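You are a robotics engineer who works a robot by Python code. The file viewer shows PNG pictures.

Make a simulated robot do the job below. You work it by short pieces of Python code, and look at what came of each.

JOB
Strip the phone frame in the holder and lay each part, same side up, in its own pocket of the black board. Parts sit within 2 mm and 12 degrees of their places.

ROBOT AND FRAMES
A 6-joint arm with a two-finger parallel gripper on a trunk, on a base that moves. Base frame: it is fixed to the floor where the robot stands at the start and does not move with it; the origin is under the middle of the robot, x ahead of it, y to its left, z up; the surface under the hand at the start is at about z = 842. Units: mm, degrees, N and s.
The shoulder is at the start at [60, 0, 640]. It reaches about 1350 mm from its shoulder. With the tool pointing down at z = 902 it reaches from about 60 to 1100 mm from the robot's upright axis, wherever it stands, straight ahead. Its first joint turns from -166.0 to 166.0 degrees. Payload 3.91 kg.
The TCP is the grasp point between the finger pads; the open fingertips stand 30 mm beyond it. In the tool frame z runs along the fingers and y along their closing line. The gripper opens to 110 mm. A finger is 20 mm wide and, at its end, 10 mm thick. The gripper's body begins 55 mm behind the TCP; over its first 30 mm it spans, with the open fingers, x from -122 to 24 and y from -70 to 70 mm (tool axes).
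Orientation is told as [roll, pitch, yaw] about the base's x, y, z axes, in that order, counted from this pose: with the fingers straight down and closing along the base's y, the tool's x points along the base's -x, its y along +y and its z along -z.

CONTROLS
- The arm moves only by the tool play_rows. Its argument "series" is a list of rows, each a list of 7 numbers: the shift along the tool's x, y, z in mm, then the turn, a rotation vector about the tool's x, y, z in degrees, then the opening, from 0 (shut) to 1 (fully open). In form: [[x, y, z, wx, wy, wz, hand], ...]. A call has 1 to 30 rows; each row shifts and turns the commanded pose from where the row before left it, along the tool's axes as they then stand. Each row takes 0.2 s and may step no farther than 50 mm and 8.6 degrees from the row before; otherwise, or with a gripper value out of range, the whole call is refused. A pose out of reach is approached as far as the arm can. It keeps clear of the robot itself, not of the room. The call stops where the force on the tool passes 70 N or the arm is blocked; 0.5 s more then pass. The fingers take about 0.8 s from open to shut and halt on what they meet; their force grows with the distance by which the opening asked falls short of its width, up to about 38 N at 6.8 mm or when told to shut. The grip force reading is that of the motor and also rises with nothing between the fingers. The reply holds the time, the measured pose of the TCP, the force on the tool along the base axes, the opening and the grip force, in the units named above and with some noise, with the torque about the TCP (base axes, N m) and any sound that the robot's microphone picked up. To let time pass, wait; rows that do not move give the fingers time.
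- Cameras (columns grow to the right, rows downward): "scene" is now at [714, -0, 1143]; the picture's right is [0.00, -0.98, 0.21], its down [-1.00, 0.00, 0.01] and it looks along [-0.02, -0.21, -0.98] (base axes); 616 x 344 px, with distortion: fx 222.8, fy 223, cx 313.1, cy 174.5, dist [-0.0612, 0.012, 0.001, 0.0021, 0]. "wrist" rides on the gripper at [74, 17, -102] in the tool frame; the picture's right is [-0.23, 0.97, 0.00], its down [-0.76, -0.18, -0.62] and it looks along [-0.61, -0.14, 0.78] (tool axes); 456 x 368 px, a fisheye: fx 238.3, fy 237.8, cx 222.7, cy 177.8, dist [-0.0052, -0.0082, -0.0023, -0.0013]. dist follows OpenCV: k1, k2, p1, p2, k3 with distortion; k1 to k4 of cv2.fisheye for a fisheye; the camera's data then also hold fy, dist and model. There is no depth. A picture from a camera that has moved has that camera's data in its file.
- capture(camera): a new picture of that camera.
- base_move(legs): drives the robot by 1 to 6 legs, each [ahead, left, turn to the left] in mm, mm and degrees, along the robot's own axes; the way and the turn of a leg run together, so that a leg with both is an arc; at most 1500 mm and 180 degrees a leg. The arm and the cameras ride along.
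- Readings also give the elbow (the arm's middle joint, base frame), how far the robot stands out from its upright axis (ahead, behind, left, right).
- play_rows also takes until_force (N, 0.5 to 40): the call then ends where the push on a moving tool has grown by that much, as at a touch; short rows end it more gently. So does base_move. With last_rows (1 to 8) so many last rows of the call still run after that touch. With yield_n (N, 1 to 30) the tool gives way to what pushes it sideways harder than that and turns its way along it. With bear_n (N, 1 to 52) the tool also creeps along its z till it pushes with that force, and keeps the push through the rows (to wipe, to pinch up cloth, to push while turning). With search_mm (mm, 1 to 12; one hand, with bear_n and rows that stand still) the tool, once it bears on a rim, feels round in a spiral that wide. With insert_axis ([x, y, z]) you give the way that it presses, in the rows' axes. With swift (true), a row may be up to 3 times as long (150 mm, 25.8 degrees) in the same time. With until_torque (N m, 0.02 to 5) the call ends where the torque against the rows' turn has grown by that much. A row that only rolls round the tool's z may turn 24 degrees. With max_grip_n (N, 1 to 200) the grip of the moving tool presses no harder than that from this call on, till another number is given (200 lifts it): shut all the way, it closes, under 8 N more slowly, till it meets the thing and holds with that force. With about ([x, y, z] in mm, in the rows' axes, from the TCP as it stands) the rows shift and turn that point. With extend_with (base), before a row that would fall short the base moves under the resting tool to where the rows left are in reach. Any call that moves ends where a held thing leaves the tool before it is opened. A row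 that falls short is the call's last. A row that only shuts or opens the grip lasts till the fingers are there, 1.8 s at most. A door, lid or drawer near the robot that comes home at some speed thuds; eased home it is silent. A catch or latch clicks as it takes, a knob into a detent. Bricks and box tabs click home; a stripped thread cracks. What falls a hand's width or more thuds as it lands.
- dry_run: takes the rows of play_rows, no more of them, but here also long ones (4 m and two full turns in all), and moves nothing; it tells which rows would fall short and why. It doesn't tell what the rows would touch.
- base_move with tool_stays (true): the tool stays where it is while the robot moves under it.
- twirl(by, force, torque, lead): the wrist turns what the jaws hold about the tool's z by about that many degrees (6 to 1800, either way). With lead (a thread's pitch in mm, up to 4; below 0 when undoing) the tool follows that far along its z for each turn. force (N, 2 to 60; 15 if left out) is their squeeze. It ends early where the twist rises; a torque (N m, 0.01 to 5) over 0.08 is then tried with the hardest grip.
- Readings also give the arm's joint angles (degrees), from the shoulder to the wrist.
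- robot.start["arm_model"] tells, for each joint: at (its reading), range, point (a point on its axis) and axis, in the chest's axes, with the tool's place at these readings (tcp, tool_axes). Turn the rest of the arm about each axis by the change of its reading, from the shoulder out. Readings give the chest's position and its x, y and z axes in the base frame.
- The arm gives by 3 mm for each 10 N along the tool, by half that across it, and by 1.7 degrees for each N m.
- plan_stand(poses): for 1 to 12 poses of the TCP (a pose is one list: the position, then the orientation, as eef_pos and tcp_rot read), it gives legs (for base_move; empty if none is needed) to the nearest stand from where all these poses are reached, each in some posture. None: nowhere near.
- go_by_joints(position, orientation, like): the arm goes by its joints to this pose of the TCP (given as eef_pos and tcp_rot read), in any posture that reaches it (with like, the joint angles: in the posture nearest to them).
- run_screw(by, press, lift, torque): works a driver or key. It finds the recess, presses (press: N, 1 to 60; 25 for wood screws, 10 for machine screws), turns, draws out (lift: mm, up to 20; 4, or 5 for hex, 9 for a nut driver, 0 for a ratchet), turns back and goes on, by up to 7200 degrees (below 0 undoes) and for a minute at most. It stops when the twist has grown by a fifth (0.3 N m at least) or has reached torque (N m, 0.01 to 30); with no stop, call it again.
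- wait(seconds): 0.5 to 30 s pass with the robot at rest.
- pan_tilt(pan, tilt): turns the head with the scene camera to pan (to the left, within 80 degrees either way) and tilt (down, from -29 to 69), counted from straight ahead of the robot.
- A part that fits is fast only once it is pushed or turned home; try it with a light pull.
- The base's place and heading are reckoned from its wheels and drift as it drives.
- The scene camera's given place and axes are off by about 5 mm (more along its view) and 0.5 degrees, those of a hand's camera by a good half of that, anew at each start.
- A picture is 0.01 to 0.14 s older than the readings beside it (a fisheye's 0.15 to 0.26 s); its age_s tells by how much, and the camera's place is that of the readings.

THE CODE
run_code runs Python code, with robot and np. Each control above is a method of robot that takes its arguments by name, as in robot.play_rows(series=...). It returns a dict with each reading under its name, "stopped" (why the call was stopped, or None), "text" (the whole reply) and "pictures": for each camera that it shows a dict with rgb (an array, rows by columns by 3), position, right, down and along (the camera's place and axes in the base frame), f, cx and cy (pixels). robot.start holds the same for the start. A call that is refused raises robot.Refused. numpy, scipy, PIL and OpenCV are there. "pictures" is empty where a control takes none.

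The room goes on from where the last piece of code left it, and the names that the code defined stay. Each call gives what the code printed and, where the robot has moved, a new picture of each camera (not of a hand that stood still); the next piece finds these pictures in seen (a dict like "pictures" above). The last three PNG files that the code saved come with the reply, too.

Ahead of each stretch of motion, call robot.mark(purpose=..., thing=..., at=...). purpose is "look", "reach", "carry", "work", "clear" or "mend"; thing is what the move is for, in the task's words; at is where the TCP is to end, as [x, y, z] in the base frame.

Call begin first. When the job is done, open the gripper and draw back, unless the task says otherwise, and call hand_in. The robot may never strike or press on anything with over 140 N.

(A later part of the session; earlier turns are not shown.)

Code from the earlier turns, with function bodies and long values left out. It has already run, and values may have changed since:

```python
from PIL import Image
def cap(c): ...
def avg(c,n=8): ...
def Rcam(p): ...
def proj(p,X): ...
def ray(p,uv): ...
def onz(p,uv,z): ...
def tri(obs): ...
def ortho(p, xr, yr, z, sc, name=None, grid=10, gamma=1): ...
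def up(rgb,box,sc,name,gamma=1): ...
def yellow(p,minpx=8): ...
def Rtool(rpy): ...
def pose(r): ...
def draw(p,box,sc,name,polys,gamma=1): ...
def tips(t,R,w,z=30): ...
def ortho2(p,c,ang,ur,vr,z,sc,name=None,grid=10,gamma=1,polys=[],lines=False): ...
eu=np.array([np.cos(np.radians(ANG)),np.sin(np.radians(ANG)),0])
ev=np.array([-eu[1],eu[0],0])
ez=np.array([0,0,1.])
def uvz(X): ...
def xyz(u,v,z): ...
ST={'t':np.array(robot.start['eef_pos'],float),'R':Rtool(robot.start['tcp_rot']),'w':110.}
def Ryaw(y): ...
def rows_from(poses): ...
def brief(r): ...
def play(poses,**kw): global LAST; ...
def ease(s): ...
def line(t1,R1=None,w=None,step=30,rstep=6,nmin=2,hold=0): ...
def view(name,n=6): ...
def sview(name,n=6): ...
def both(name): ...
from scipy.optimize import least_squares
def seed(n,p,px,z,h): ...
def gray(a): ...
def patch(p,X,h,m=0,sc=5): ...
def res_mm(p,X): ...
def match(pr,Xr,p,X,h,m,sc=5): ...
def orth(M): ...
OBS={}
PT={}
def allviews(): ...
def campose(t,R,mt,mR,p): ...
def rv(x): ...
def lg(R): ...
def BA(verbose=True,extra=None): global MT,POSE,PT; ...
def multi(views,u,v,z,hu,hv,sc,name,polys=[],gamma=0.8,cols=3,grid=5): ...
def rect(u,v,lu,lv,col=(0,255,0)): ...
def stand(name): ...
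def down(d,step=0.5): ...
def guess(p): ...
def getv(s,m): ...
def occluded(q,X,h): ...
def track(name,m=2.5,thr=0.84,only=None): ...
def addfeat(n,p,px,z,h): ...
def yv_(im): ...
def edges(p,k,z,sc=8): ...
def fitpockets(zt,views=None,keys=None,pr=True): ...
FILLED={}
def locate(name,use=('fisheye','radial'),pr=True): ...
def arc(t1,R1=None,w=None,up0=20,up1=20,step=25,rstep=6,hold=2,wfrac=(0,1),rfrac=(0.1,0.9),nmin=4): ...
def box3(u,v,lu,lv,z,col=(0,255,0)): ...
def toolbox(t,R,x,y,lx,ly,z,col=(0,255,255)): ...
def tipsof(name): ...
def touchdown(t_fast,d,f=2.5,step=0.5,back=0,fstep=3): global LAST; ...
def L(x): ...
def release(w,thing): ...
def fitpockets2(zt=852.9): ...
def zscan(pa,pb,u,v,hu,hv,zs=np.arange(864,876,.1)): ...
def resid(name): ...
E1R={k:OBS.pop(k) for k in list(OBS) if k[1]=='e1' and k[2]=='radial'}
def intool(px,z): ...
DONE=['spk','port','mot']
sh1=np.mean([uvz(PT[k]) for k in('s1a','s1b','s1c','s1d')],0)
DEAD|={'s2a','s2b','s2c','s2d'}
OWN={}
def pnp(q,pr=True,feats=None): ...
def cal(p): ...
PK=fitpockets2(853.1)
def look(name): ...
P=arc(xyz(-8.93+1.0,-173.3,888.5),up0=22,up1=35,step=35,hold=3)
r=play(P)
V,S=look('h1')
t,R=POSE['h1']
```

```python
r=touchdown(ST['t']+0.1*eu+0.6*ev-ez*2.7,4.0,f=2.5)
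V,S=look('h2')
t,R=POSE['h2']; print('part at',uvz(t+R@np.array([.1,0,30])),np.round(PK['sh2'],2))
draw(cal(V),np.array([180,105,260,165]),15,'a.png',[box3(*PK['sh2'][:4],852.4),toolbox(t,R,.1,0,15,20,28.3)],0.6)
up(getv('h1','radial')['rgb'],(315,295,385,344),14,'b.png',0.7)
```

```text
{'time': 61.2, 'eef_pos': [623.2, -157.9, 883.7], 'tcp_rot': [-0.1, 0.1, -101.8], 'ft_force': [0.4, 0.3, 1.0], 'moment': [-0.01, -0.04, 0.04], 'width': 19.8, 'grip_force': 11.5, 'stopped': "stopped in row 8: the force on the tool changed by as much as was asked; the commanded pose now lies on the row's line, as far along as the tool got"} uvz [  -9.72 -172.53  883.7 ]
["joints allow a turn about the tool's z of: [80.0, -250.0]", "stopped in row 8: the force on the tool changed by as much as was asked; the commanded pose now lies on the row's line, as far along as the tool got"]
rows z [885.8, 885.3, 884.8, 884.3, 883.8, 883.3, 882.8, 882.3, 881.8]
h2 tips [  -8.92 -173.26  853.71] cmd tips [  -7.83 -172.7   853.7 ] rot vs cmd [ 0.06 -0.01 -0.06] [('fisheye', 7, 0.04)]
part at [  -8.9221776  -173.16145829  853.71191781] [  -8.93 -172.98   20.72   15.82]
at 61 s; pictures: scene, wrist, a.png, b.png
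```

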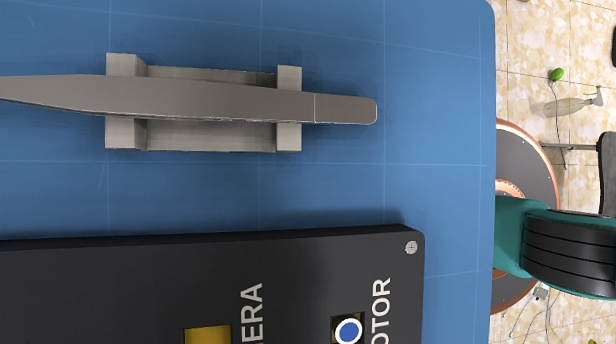

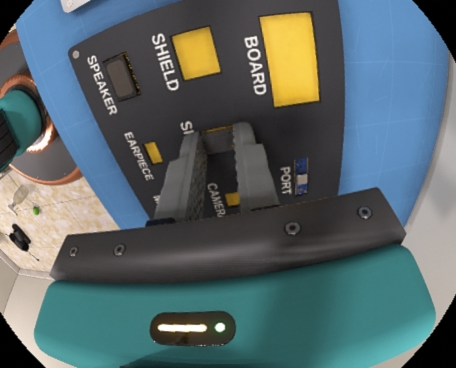

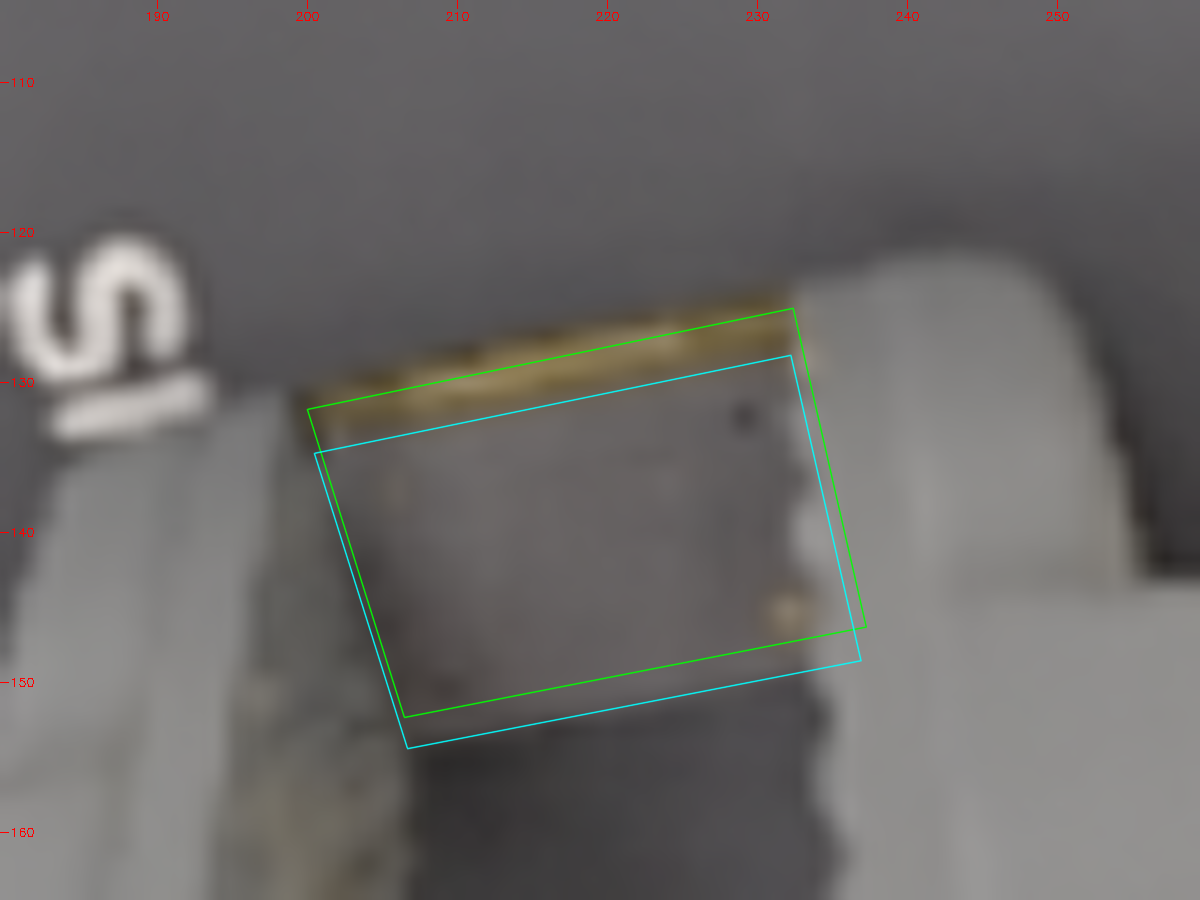

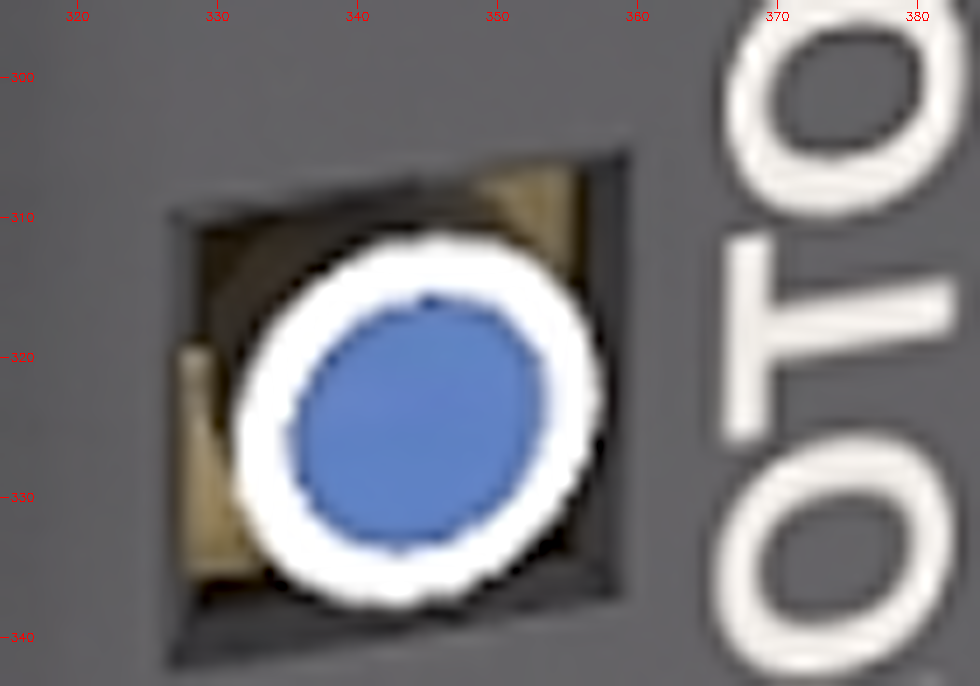

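```python
tt=xyz(-7.83,-172.3,883.7); ST['t']=xyz(-7.83,-172.7,883.7)
robot.mark(purpose='clear',thing='small shield',at=L(tt))
r=play([(tt,ST['R'],ST['w']),(tt,ST['R'],ST['w']),(tt,ST['R'],24.5)])
V3=avg('wrist',4)
robot.mark(purpose='reach',thing='large shield',at=L(xyz(33.5,-1.8,901.1)))
P=arc(xyz(33.5+1.0,-1.8-0.4,906.5),w=24.5,up0=60,up1=28,step=35,hold=3)
print(np.array([list(uvz(p[0]))+[p[2]] for p in P]).round(1))
r=play(P)
V,S=look('i1')
t,R=POSE['i1']
draw(cal(V),np.array([165,85,285,175]),10,'a.png',tips(t,R,V['w']+1)+[box3(sh1[0],sh1[1],20,26,sh1[2]),box3(59.5,15.9,13,13,871.5,(0,255,255))],0.7)
multi([S],-9,-145,853.5,18,48,14,'b.png',[rect(*PK[k]) for k in PK],cols=1,gamma=.6,grid=5)
```

```text
{'time': 62.4, 'eef_pos': [623.5, -157.6, 884.1], 'tcp_rot': [-0.1, 0.1, -102.0], 'ft_force': [-0.1, 0.2, 1.3], 'moment': [-0.01, -0.02, 0.01], 'width': 24.3, 'grip_force': 0.2, 'stopped': None} uvz [  -9.49 -172.18  884.1 ]
['mean force: [-0.07, 0.02, 0.59]', "joints allow a turn about the tool's z of: [80.0, -250.0]"]
[[-7.600e+00 -1.715e+02  8.905e+02  2.450e+01]
 [-5.300e+00 -1.621e+02  9.060e+02  2.450e+01]
 [ 3.000e-01 -1.395e+02  9.190e+02  2.450e+01]
 [ 7.800e+00 -1.095e+02  9.261e+02  2.450e+01]
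 [ 1.590e+01 -7.710e+01  9.283e+02  2.450e+01]
 [ 2.350e+01 -4.640e+01  9.264e+02  2.450e+01]
 [ 2.990e+01 -2.090e+01  9.210e+02  2.450e+01]
 [ 3.380e+01 -5.000e+00  9.126e+02  2.450e+01]
 [ 3.450e+01 -2.200e+00  9.065e+02  2.450e+01]
 [ 3.450e+01 -2.200e+00  9.065e+02  2.450e+01]
 [ 3.450e+01 -2.200e+00  9.065e+02  2.450e+01]
 [ 3.450e+01 -2.200e+00  9.065e+02  2.450e+01]]
{'time': 64.9, 'eef_pos': [700.1, 0.5, 907.0], 'tcp_rot': [-0.2, 0.0, -102.0], 'ft_force': [0.7, 0.0, -0.9], 'moment': [0.03, 0.0, 0.0], 'width': 24.3, 'grip_force': 0.1, 'stopped': None} uvz [ 33.16  -1.76 907.  ]
['mean force: [0.31, 0.45, -0.25]', "joints allow a turn about the tool's z of: [70.0, -270.0]"]
i1 tips [ 33.78  -2.43 876.84] cmd tips [ 34.5  -2.2 876.5] rot vs cmd [-0.01  0.04 -0.16] [('fisheye', 4, 0.11)]
i1 9 shift uvz [ 0.87  2.36 -0.11] [-0.12 -0.13  0.02] rms 0.06
at 65 s; pictures: scene, wrist, a.png, b.png
```

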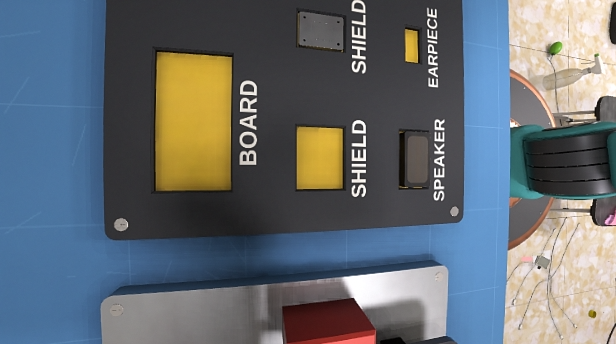

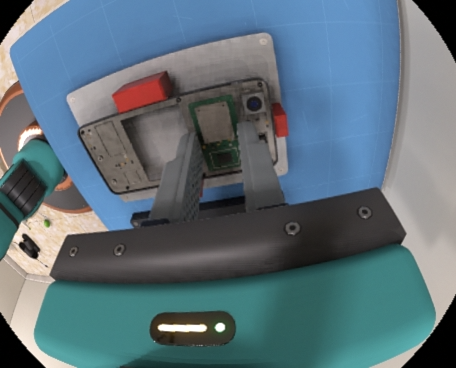

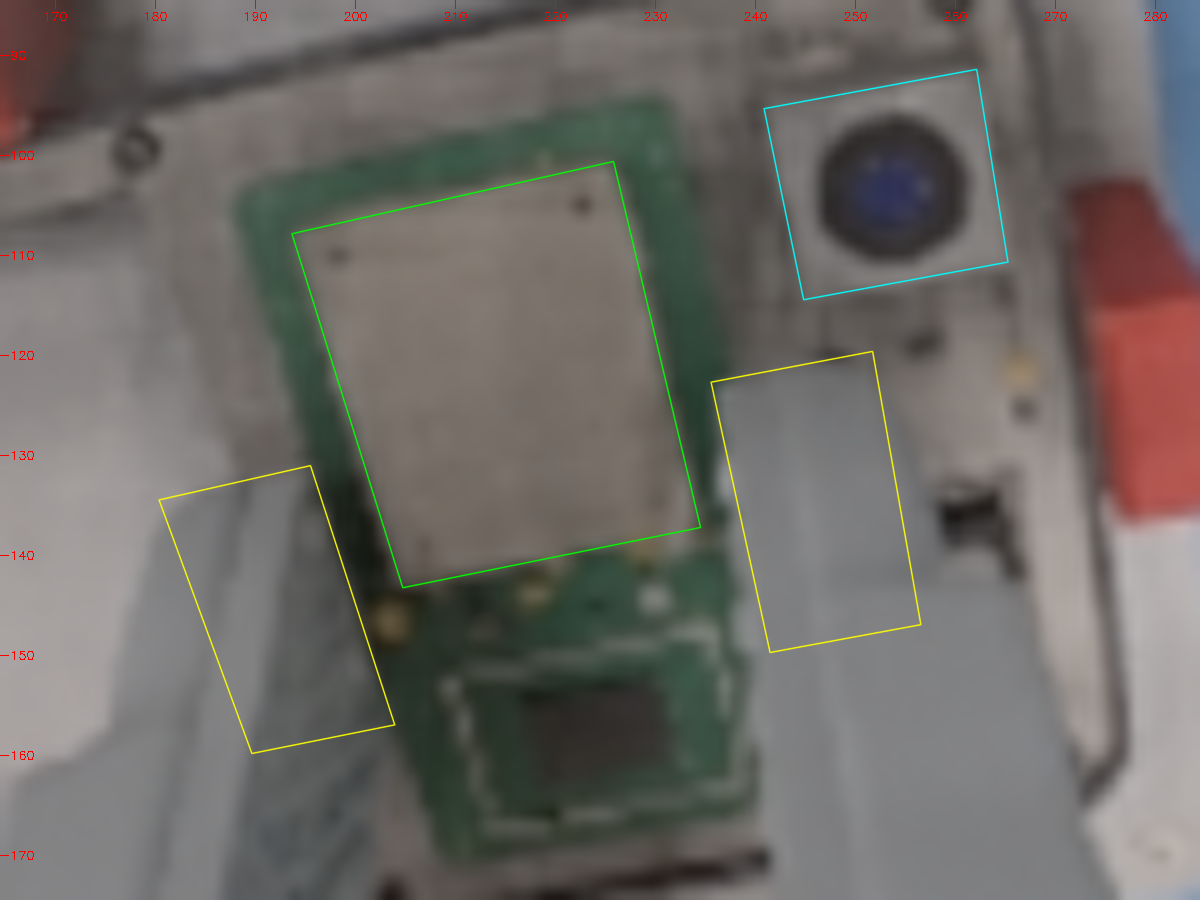

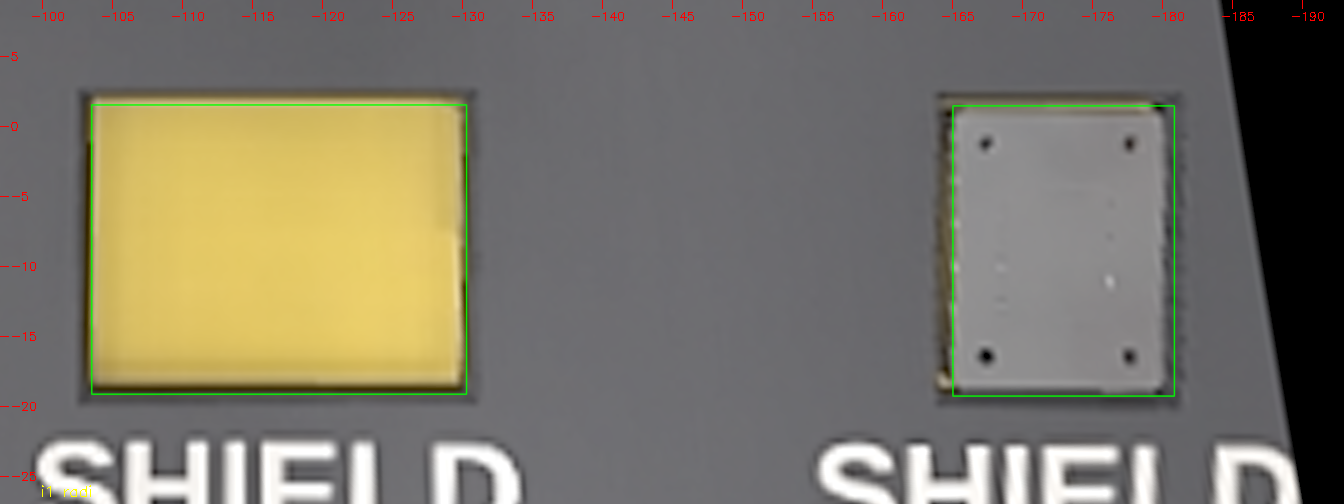

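```python
r=play(line(xyz(34.3,-1.7,900.9),step=1.6,hold=1),until_force=3)
if not r['stopped']:
    r=play([(ST['t'],ST['R'],0)],max_grip_n=15)
    V,S=look('i2')
    if 18<r['width']<21:
        robot.mark(purpose='carry',thing='large shield',at=L(xyz(-8.8,-127,884)))
        r=play(line(ST['t']+ez*10,step=2.0,hold=1))
        V2=avg('wrist',4)
        Image.fromarray(np.hstack([up(v['rgb'],(180,85,260,175),10,None,0.6) for v in (V,V2)])).save('a.png')
```

```text
{'time': 66.1, 'eef_pos': [700.0, 0.9, 900.5], 'tcp_rot': [-0.2, 0.1, -102.0], 'ft_force': [0.2, -0.1, -0.4], 'moment': [-0.04, 0.0, 0.01], 'width': 24.3, 'grip_force': 0.1, 'stopped': None} uvz [ 32.98  -1.38 900.5 ]
["joints allow a turn about the tool's z of: [70.0, -270.0]"]
{'time': 66.9, 'eef_pos': [700.3, 1.0, 901.0], 'tcp_rot': [-0.3, -0.1, -101.9], 'ft_force': [0.0, -0.5, 0.6], 'moment': [0.0, 0.02, 0.02], 'width': 19.6, 'grip_force': 15.2, 'stopped': None} uvz [ 33.25  -1.23 901.  ]
['mean force: [-0.08, -0.21, 0.19]', "joints allow a turn about the tool's z of: [70.0, -270.0]"]
i2 tips [ 33.48  -1.86 871.08] cmd tips [ 34.3  -1.7 870.9] rot vs cmd [-0.08  0.29 -0.05] [('fisheye', 2, 0.03)]
i2 8 shift uvz [0.89 2.09 0.3 ] [-0.05 -0.2  -0.06] rms 0.08
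{'time': 68.2, 'eef_pos': [700.9, 1.6, 910.2], 'tcp_rot': [-0.3, -0.1, -102.0], 'ft_force': [-0.1, 0.3, -0.3], 'moment': [-0.01, 0.01, 0.0], 'width': 19.6, 'grip_force': 14.4, 'stopped': None} uvz [ 3.372e+01 -5.200e-01  9.102e+02]
["joints allow a turn about the tool's z of: [70.0, -270.0]", 'heard: pop']
at 68 s; pictures: scene, wrist, a.png
```

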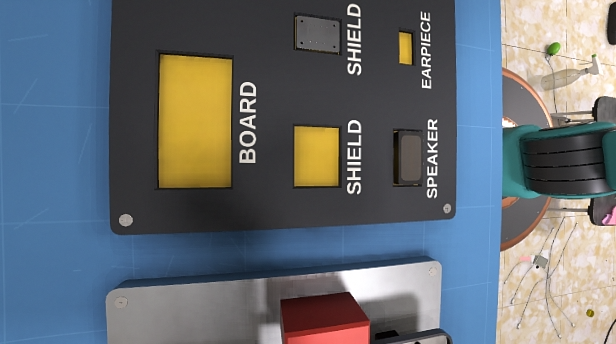

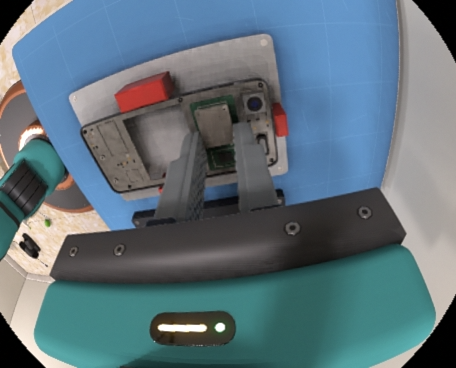

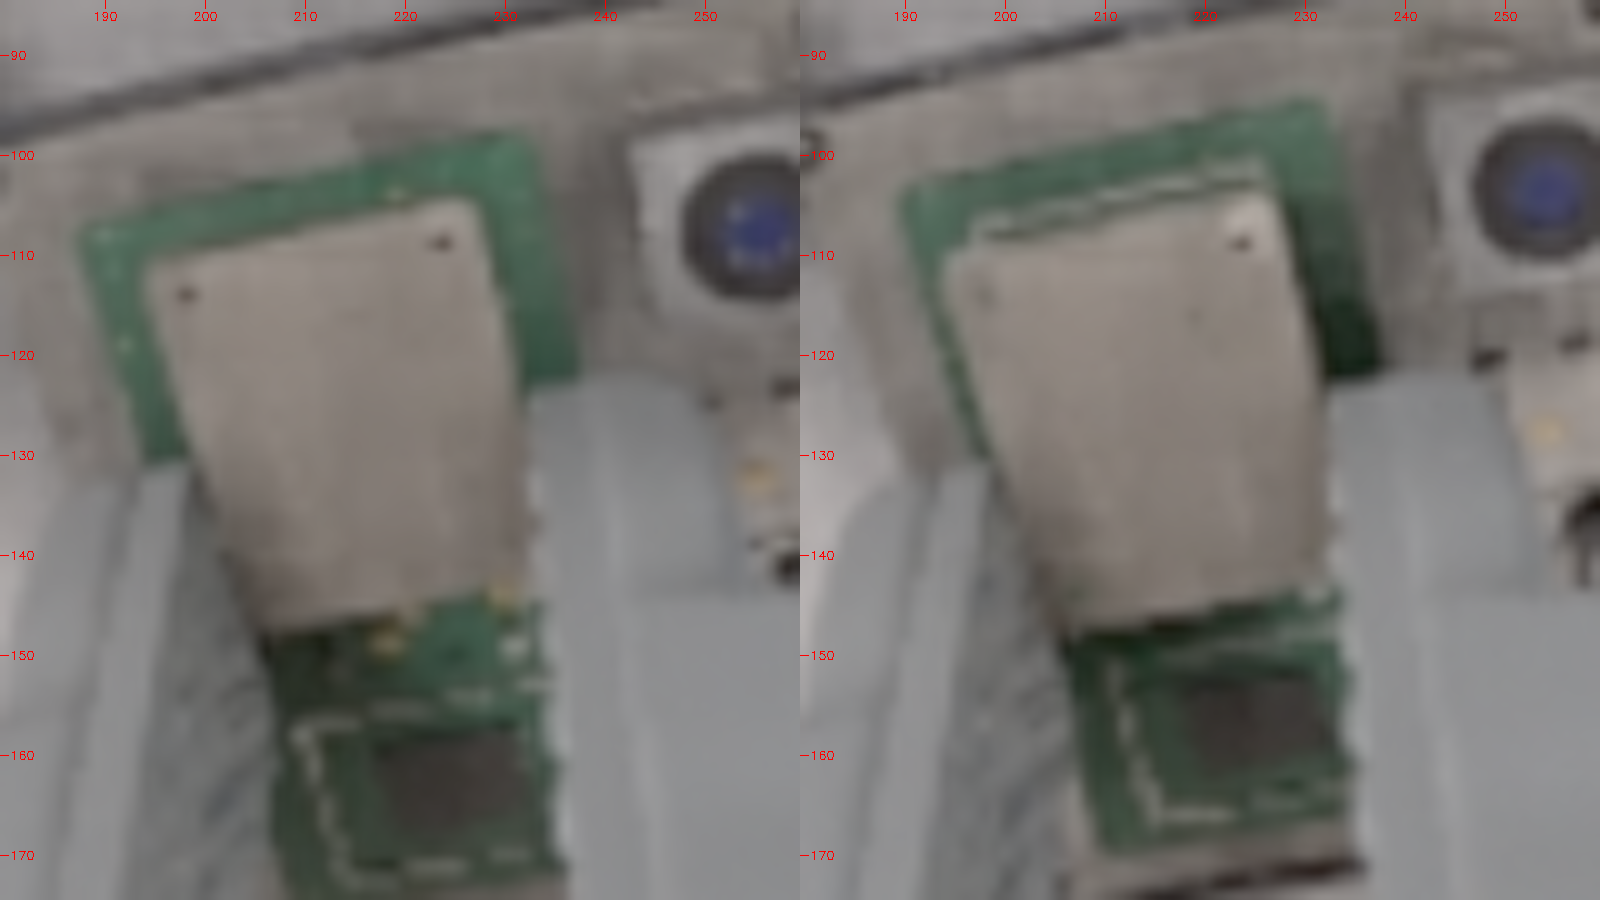

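```python
DEAD|={'s1a','s1b','s1c','s1d'}; DONE.append('sh1')
d=intool([(198.3,113.9),(223.5,108.8)],28.3); print(d)
px_=d[:,0].mean()-10.6; print('shield x in tool',px_)
# one pose from both cameras, with the scene camera's constant offset in this turn taken out
OFFT=0.92*eu+2.3*ev; OFFR=rv(np.array([-0.12,-0.17,0.07]))
def locate2(name):
    vs=[q for q in allviews() if q['name']==name]; t0,Rb=vs[0]['t'],vs[0]['R']; dat=[]
    for q in vs:
        src=OBS if q['model']=='fisheye' else E1R
        fs=[f for f in PT if (f,name,q['model']) in src]
        if fs: dat.append((q,np.array([PT[f] for f in fs]),np.array([src[(f,name,q['model'])] for f in fs])))
    def fun(x,det=False):
        t,R=t0+x[:3],rv(x[3:])@Rb; r=[x[:3]/.6,x[3:]/.2]; D=[]
        for q,X,px in dat:
            c=campose(t,R,*MT['fisheye'],q) if q['model']=='fisheye' else campose(t+OFFT,OFFR@R,*MT['radial'],q)
            e=proj(c,X)-px; D.append((q['model'],len(X),round(float(np.sqrt((e**2).mean())),2))); r.append((e/(.2 if q['model']=='fisheye' else .5)).ravel())
        return D if det else np.concatenate(r)
    x=least_squares(fun,np.zeros(6),loss='soft_l1',f_scale=2).x; POSE[name]=(t0+x[:3],rv(x[3:])@Rb); t,R=POSE[name]
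    print(name,'both: tips',tipsof(name).round(2),'rot vs cmd',lg(R@ST['R'].T).round(2),fun(x,True))
_look=look
def look(name):
    V,S=_look(name); locate2(name); return V,S
P=arc(xyz(-8.83+1.0,-116.8-px_+0.4,888.5),up0=22,up1=35,step=35,hold=3)
print(np.array([uvz(p[0]) for p in P]).round(1))
r=play(P)
V,S=look('j1')
t,R=POSE['j1']; print('part at',uvz(t+R@np.array([px_,0,30])),np.round(PK['sh1'],2))
draw(cal(V),np.array([175,90,260,160]),14,'a.png',[box3(*PK['sh1'][:4],852.4),toolbox(t,R,px_,0,26,20,28.3),toolbox(t,R,px_,0,26,20,31.1,(255,0,255))],0.6)
```

```text
[[21.48048243 -7.47981942 28.3       ]
 [21.23001308  7.65255563 28.3       ]]
shield x in tool 10.75524775400548
[[  32.8   -6.2  917.2]
 [  26.3  -25.7  922.1]
 [  17.   -53.2  922.2]
 [   7.   -82.9  917.9]
 [  -1.8 -109.2  909.1]
 [  -7.1 -124.9  896.3]
 [  -7.8 -127.2  888.5]
 [  -7.8 -127.2  888.5]
 [  -7.8 -127.2  888.5]
 [  -7.8 -127.2  888.5]]
{'time': 70.3, 'eef_pos': [634.0, -113.8, 888.2], 'tcp_rot': [-0.3, -0.1, -102.0], 'ft_force': [0.0, -0.4, 0.1], 'moment': [0.0, 0.03, 0.03], 'width': 19.6, 'grip_force': 14.6, 'stopped': None} uvz [  -8.17 -127.16  888.2 ]
['mean force: [-0.35, 0.21, -0.37]', "joints allow a turn about the tool's z of: [80.0, -260.0]"]
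j1 tips [  -8.79 -127.42  857.78] cmd tips [  -7.83 -127.16  858.5 ] rot vs cmd [-0.06  0.35 -0.22] [('fisheye', 4, 0.04)]
j1 4 shift uvz [0.97 2.22 0.66] [ 0.16 -0.24  0.06] rms 0.1
j1 both: tips [  -8.79 -127.36  857.88] rot vs cmd [-0.1   0.29 -0.19] [('radial', 4, 0.18), ('fisheye', 4, 0.08)]
part at [  -8.75656043 -116.60492003  857.84472844] [  -8.83 -116.94   20.66   26.77]
at 70 s; pictures: scene, wrist, a.png
```

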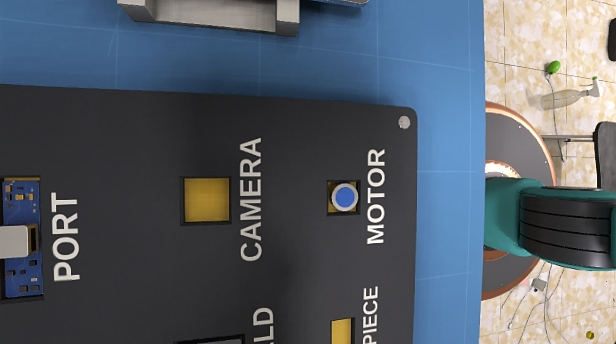

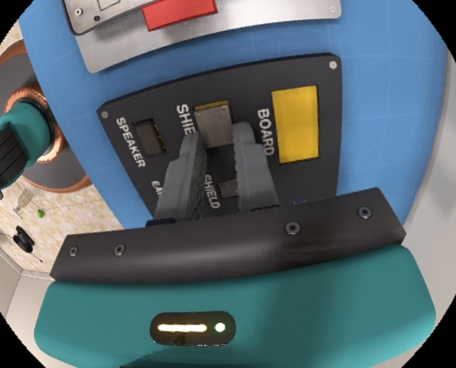

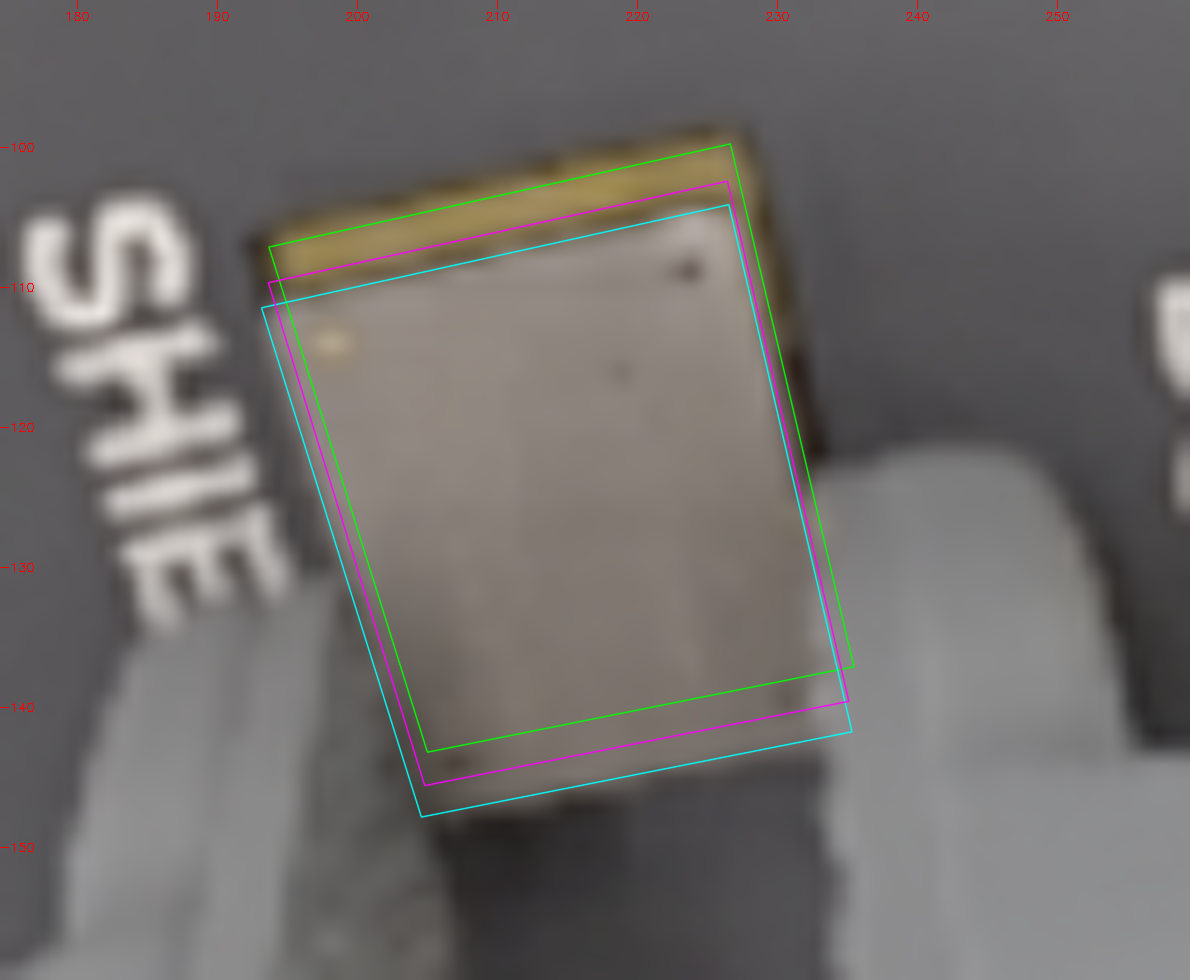

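```python
r=touchdown(ST['t']-ez*2.7,4.0,f=2.5)
V,S=look('j2')
t,R=POSE['j2']; print('part at',uvz(t+R@np.array([px_-.25,0,30])),np.round(PK['sh1'],2))
draw(cal(V),np.array([175,90,260,160]),14,'a.png',[box3(*PK['sh1'][:4],852.4),toolbox(t,R,px_-.25,0,26,20,28.3)],0.6)
multi([S],-5,-222,853.1,62,22,12,'b.png',[rect(*PK[k]) for k in PK],cols=1,gamma=.6,grid=5)
```

```text
{'time': 72.3, 'eef_pos': [632.5, -112.6, 882.9], 'tcp_rot': [-0.3, 0.0, -102.0], 'ft_force': [0.5, -0.6, 0.6], 'moment': [0.01, -0.02, 0.03], 'width': 19.6, 'grip_force': 14.6, 'stopped': "stopped in row 7: the force on the tool changed by as much as was asked; the commanded pose now lies on the row's line, as far along as the tool got"} uvz [  -9.88 -126.29  882.9 ]
["joints allow a turn about the tool's z of: [80.0, -260.0]", "stopped in row 7: the force on the tool changed by as much as was asked; the commanded pose now lies on the row's line, as far along as the tool got"]
rows z [885.8, 885.3, 884.8, 884.3, 883.8, 883.3, 882.8, 882.3, 881.8]
j2 tips [  -9.03 -127.23  853.4 ] cmd tips [  -7.83 -127.16  852.9 ] rot vs cmd [ 0.   0.2 -0.2] [('fisheye', 3, 0.06)]
j2 4 shift uvz [1.2  2.19 0.74] [ 0.12 -0.12  0.04] rms 0.09
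j2 both: tips [  -8.94 -127.21  853.54] rot vs cmd [-0.11  0.22 -0.18] [('radial', 4, 0.18), ('fisheye', 3, 0.06)]
part at [  -8.90696491 -116.70319802  853.5161336 ] [  -8.83 -116.94   20.66   26.77]
at 72 s; pictures: scene, wrist, a.png, b.png
```

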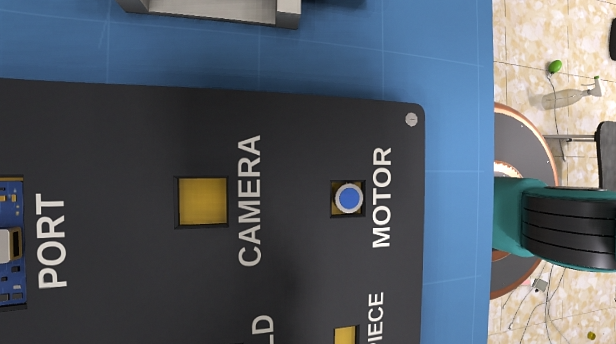

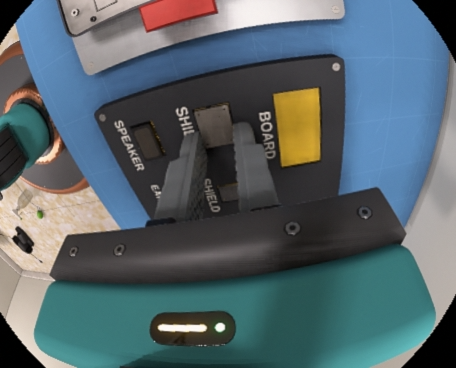

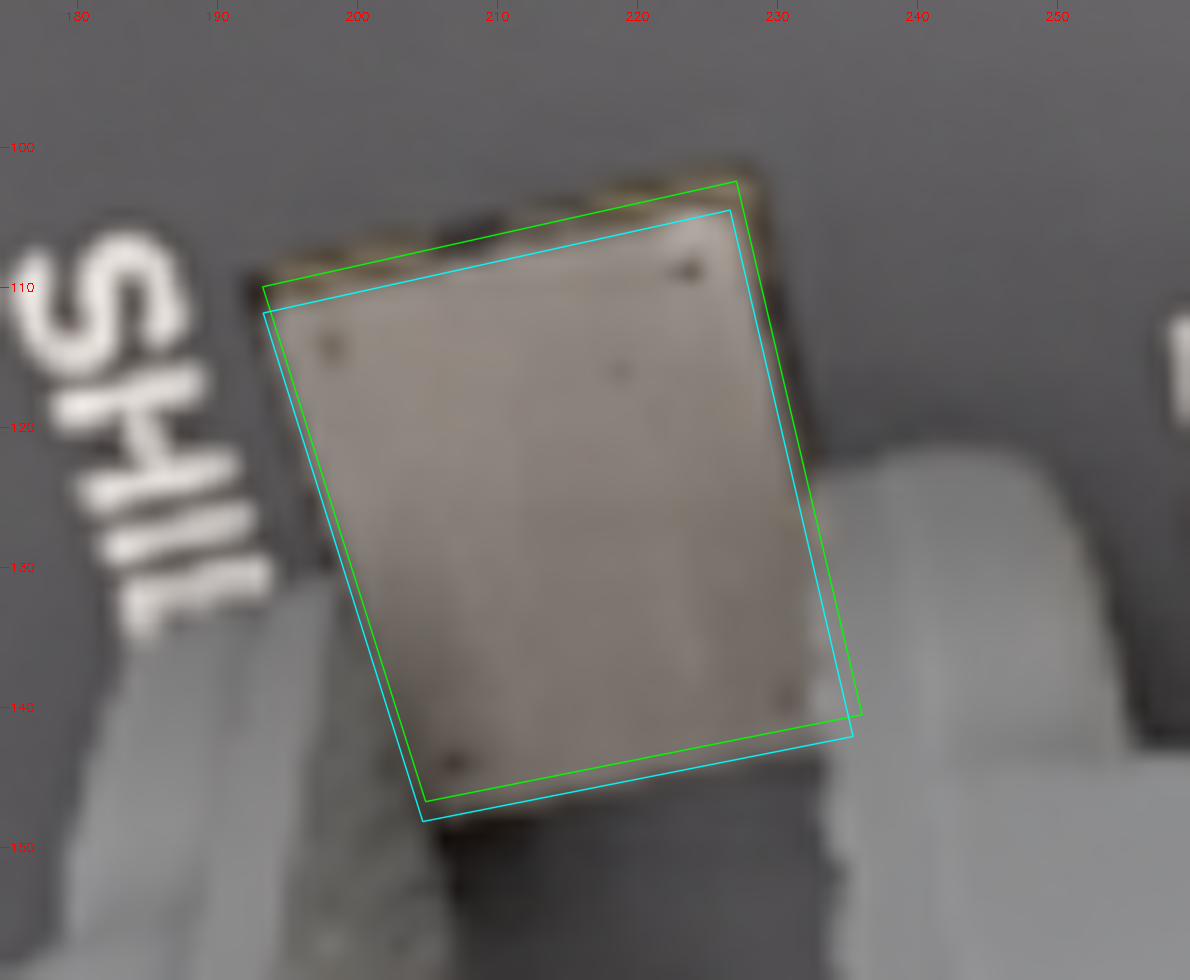

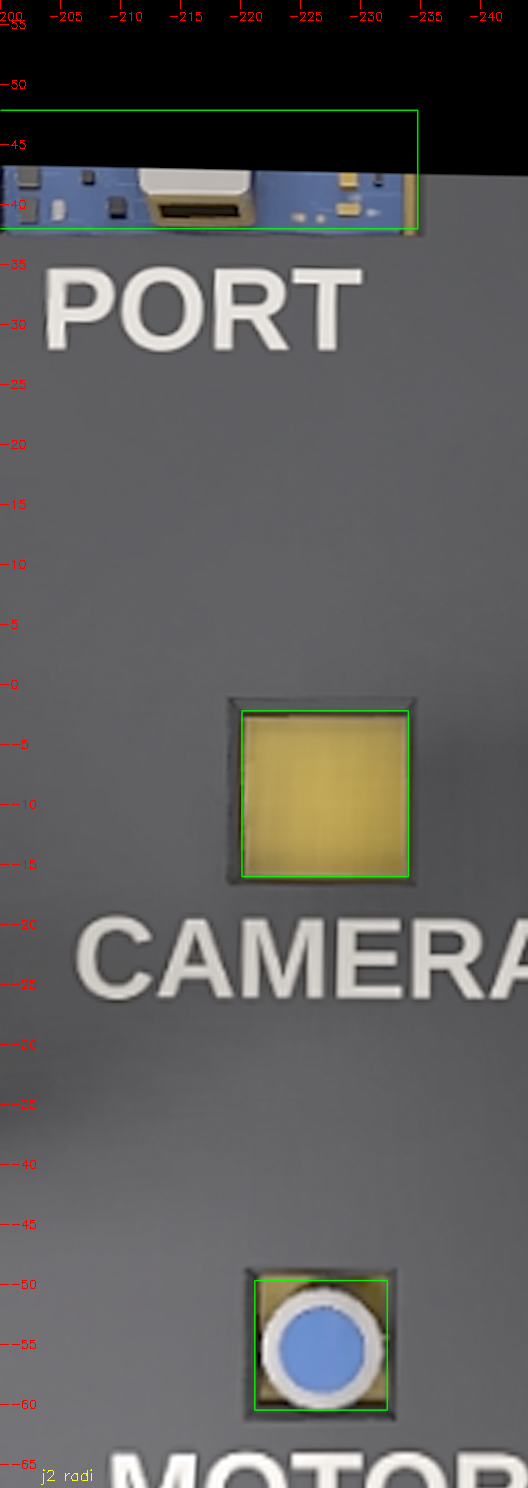

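```python
ST['t']=xyz(-7.83,-127.16,883.3)
release(24.5,'large shield')
robot.mark(purpose='reach',thing='camera',at=L(xyz(59.5,17.1,900.3)))
P=arc(xyz(59.5+0.9,17.1,906.5),w=16.5,up0=60,up1=28,step=35,wfrac=(0.3,0.7),hold=3)
print(np.array([list(uvz(p[0]))+[p[2]] for p in P]).round(1))
r=play(P)
V,S=look('k1')
t,R=POSE['k1']; print(uvz(PT['lens']),uvz(PT['ear']),uvz(PT['via1']))
draw(cal(V),np.array([165,95,285,185]),10,'a.png',tips(t,R,V['w']+1)+[box3(59.5,15.9,13,13,871.5,(0,255,255))],0.7)
multi([S],-9,-120,853.6,18,24,16,'b.png',[rect(*PK[k]) for k in PK],cols=1,gamma=.6,grid=5)
```

```text
{'time': 73.2, 'eef_pos': [632.5, -112.2, 882.9], 'tcp_rot': [-0.3, 0.0, -102.0], 'ft_force': [0.4, 0.3, 1.1], 'moment': [0.04, -0.02, 0.0], 'width': 24.9, 'grip_force': 0.1, 'stopped': None} uvz [  -9.96 -125.9   882.9 ]
['mean force: [0.01, -0.14, 0.82]', "joints allow a turn about the tool's z of: [80.0, -260.0]"]
[[  -7.6 -126.6  889.7   24.5]
 [  -4.2 -119.4  904.7   24.5]
 [   4.7 -100.7  918.1   23.8]
 [  16.9  -74.9  925.7   21.6]
 [  30.1  -47.   928.1   19.4]
 [  42.7  -20.3  926.3   17.2]
 [  53.1    1.6  920.8   16.5]
 [  59.4   14.9  912.3   16.5]
 [  60.4   17.1  906.5   16.5]
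 [  60.4   17.1  906.5   16.5]
 [  60.4   17.1  906.5   16.5]
 [  60.4   17.1  906.5   16.5]]
{'time': 75.7, 'eef_pos': [729.6, 14.2, 907.7], 'tcp_rot': [-0.4, 0.3, -102.0], 'ft_force': [-0.9, -0.3, 0.1], 'moment': [0.02, -0.02, -0.01], 'width': 16.7, 'grip_force': 0.0, 'stopped': None} uvz [ 59.23  17.69 907.7 ]
['mean force: [0.32, 0.05, 0.18]', "joints allow a turn about the tool's z of: [70.0, -270.0]"]
k1 tips [ 59.57  17.34 877.81] cmd tips [ 60.4  17.1 876.5] rot vs cmd [0.31 0.36 0.02] [('fisheye', 2, 0.08)]
k1 7 shift uvz [ 0.73  1.73 -0.28] [-0.1  -0.21 -0.19] rms 0.05
k1 both: tips [ 59.43  16.91 877.21] rot vs cmd [ 0.27  0.46 -0.2 ] [('radial', 7, 0.16), ('fisheye', 2, 0.24)]
[ 59.54684853  15.97961455 872.29791094] [ 60.49786428 -16.98640915 870.9646091 ] [ 46.0130124   18.91028598 869.96836383]
at 76 s; pictures: scene, wrist, a.png, b.png
```

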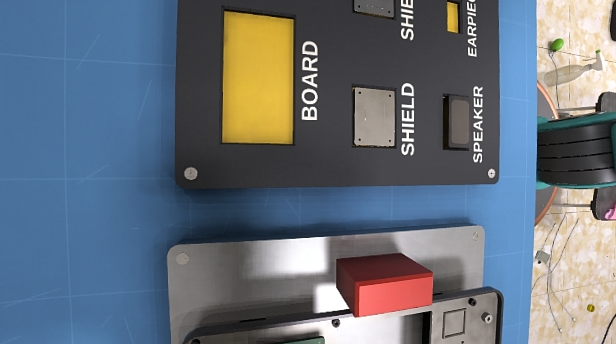

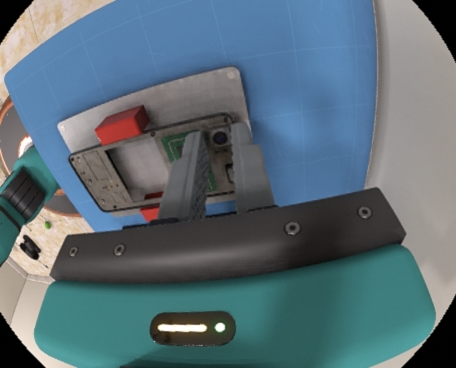

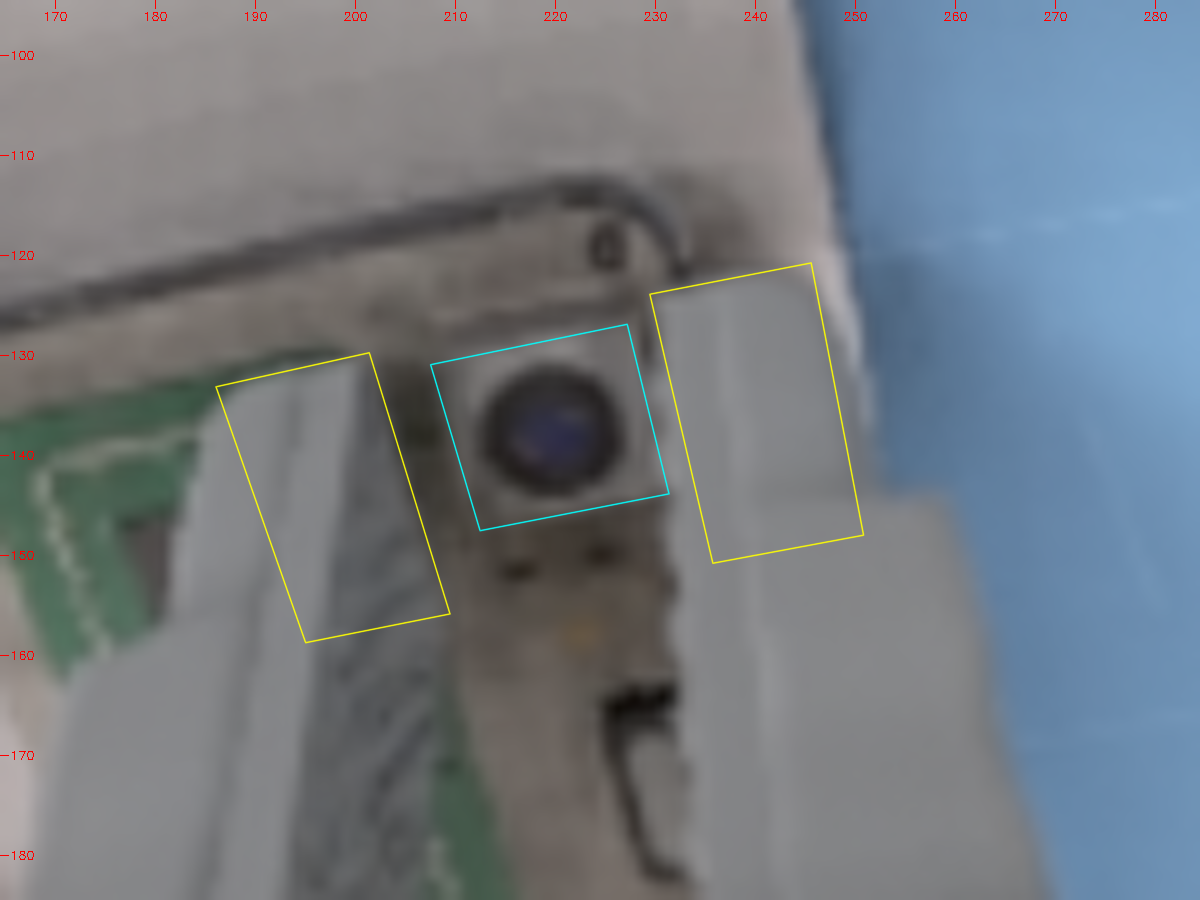

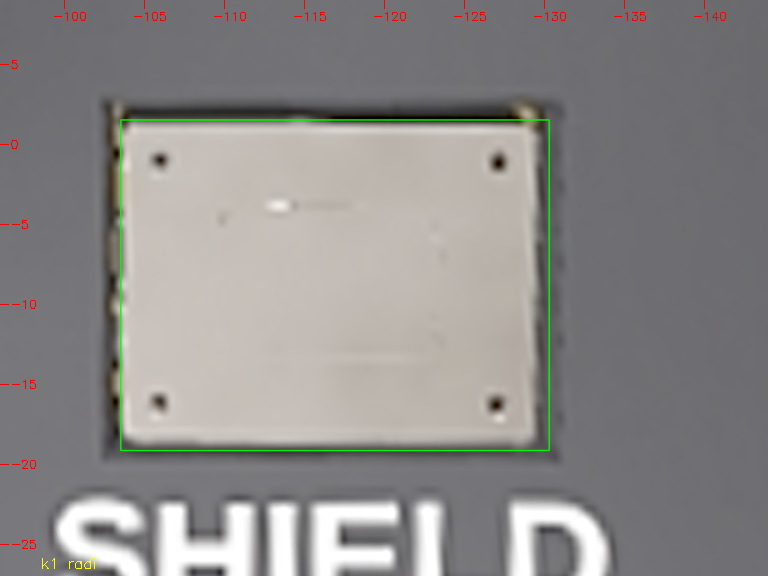

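```python
r=touchdown(ST['t']+0.1*eu-ez*5.0,3.5,f=2,back=0.3)
V,S=look('k2')
t,R=POSE['k2']
draw(cal(V),np.array([180,105,260,165]),15,'a.png',tips(t,R,V['w']+1)+[box3(59.5,15.9,13,13,871.5,(0,255,255))],0.7)
```

```text
{'time': 78.1, 'eef_pos': [731.6, 14.0, 901.7], 'tcp_rot': [-0.4, 0.2, -101.9], 'ft_force': [0.3, -1.5, 0.6], 'moment': [-0.04, 0.0, -0.01], 'width': 17.1, 'grip_force': 0.0, 'stopped': None} uvz [ 61.23  17.9  901.7 ]
["joints allow a turn about the tool's z of: [70.0, -270.0]", 'a touch in row 7; it went on from row 10']
rows z [904.0, 901.5, 901.0, 900.5, 900.0, 899.5, 899.0, 898.5, 898.0]
k2 tips [ 60.36  17.69 871.55] cmd tips [ 60.5  17.1 871.7] rot vs cmd [0.27 0.32 0.01] [('fisheye', 2, 0.09)]
k2 7 shift uvz [ 0.8   1.83 -0.15] [-0.1  -0.16 -0.14] rms 0.06
k2 both: tips [ 60.2   17.34 871.05] rot vs cmd [ 0.18  0.42 -0.16] [('radial', 7, 0.12), ('fisheye', 2, 0.14)]
at 78 s; pictures: scene, wrist, a.png
```

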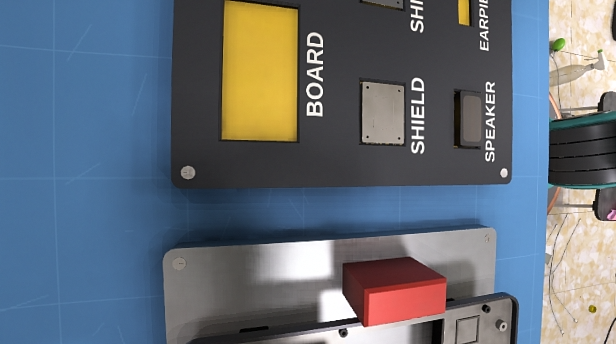

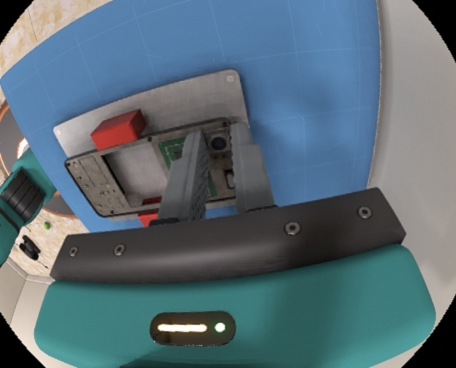

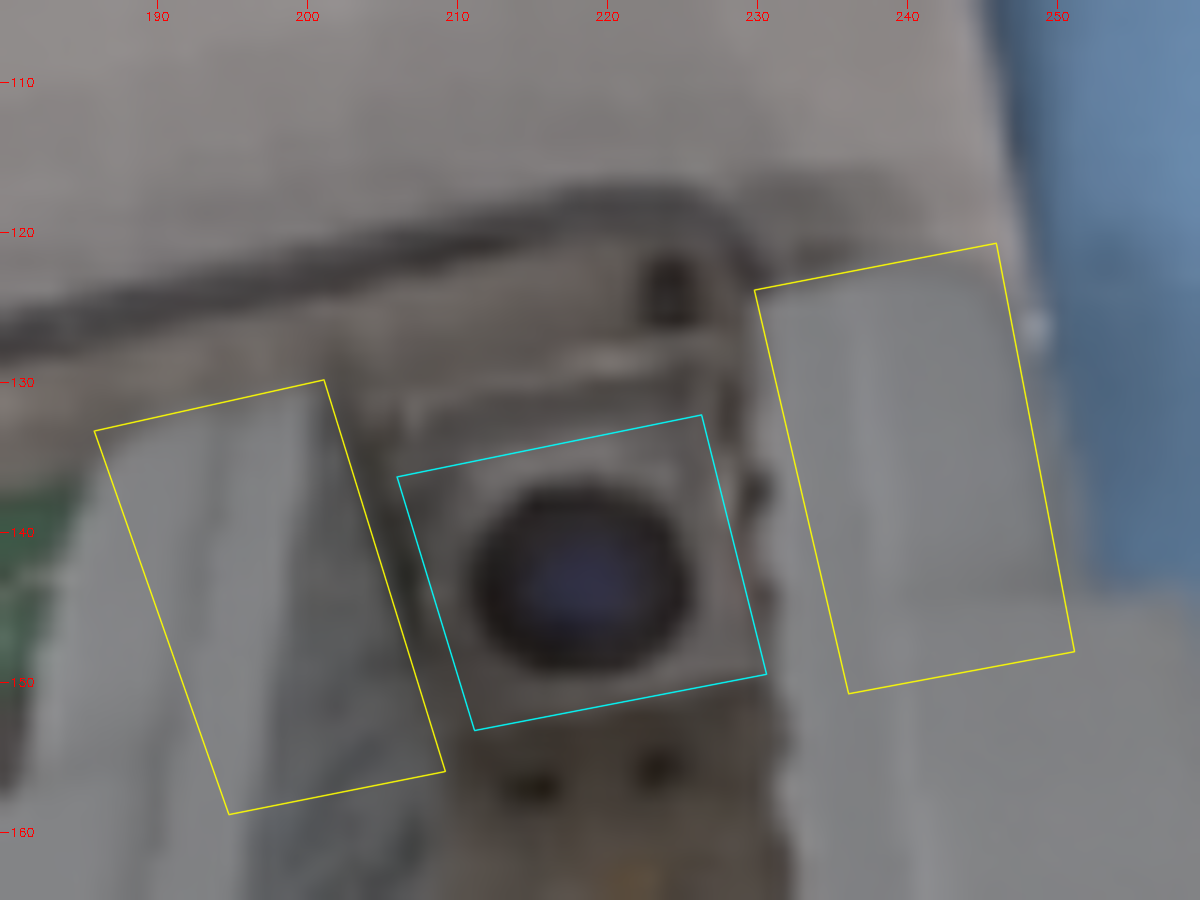

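```python
ST['t']=xyz(60.5,17.1,900.9)
t1=xyz(60.0,17.1,900.65)
r=play([(t1,ST['R'],ST['w']),(t1,ST['R'],0)],max_grip_n=15)
V,S=look('k3')
if 11<r['width']<14:
    robot.mark(purpose='carry',thing='camera',at=L(xyz(-8.9,-225.7,886)))
    r=play(line(ST['t']+ez*10,step=2.0,hold=1))
    V2=avg('wrist',4)
    Image.fromarray(np.hstack([up(v['rgb'],(180,105,260,165),10,None,0.6) for v in (V,V2)])).save('a.png')
```

```text
{'time': 79.2, 'eef_pos': [731.1, 14.8, 901.5], 'tcp_rot': [-0.1, 0.2, -101.9], 'ft_force': [0.8, 0.1, 0.4], 'moment': [0.01, 0.03, 0.01], 'width': 12.4, 'grip_force': 13.5, 'stopped': None} uvz [ 60.58  18.58 901.5 ]
["joints allow a turn about the tool's z of: [70.0, -270.0]"]
k3 tips [ 60.41  18.28 871.84] cmd tips [ 60.    17.1  870.65] rot vs cmd [ 0.18  0.16 -0.01] [('fisheye', 1, 0.06)]
k3 7 shift uvz [-0.03  1.63 -0.38] [-0.14 -0.24 -0.13] rms 0.06
k3 both: tips [ 59.7   17.54 871.33] rot vs cmd [ 0.16  0.16 -0.25] [('radial', 7, 0.13), ('fisheye', 1, 0.27)]
{'time': 80.6, 'eef_pos': [729.4, 14.2, 911.7], 'tcp_rot': [-0.2, 0.1, -101.9], 'ft_force': [-0.2, 0.1, -0.6], 'moment': [0.04, -0.05, 0.04], 'width': 8.7, 'grip_force': 21.4, 'stopped': None} uvz [ 59.04  17.65 911.7 ]
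["joints allow a turn about the tool's z of: [70.0, -270.0]", 'heard: pop']
at 81 s; pictures: scene, wrist, a.png
```

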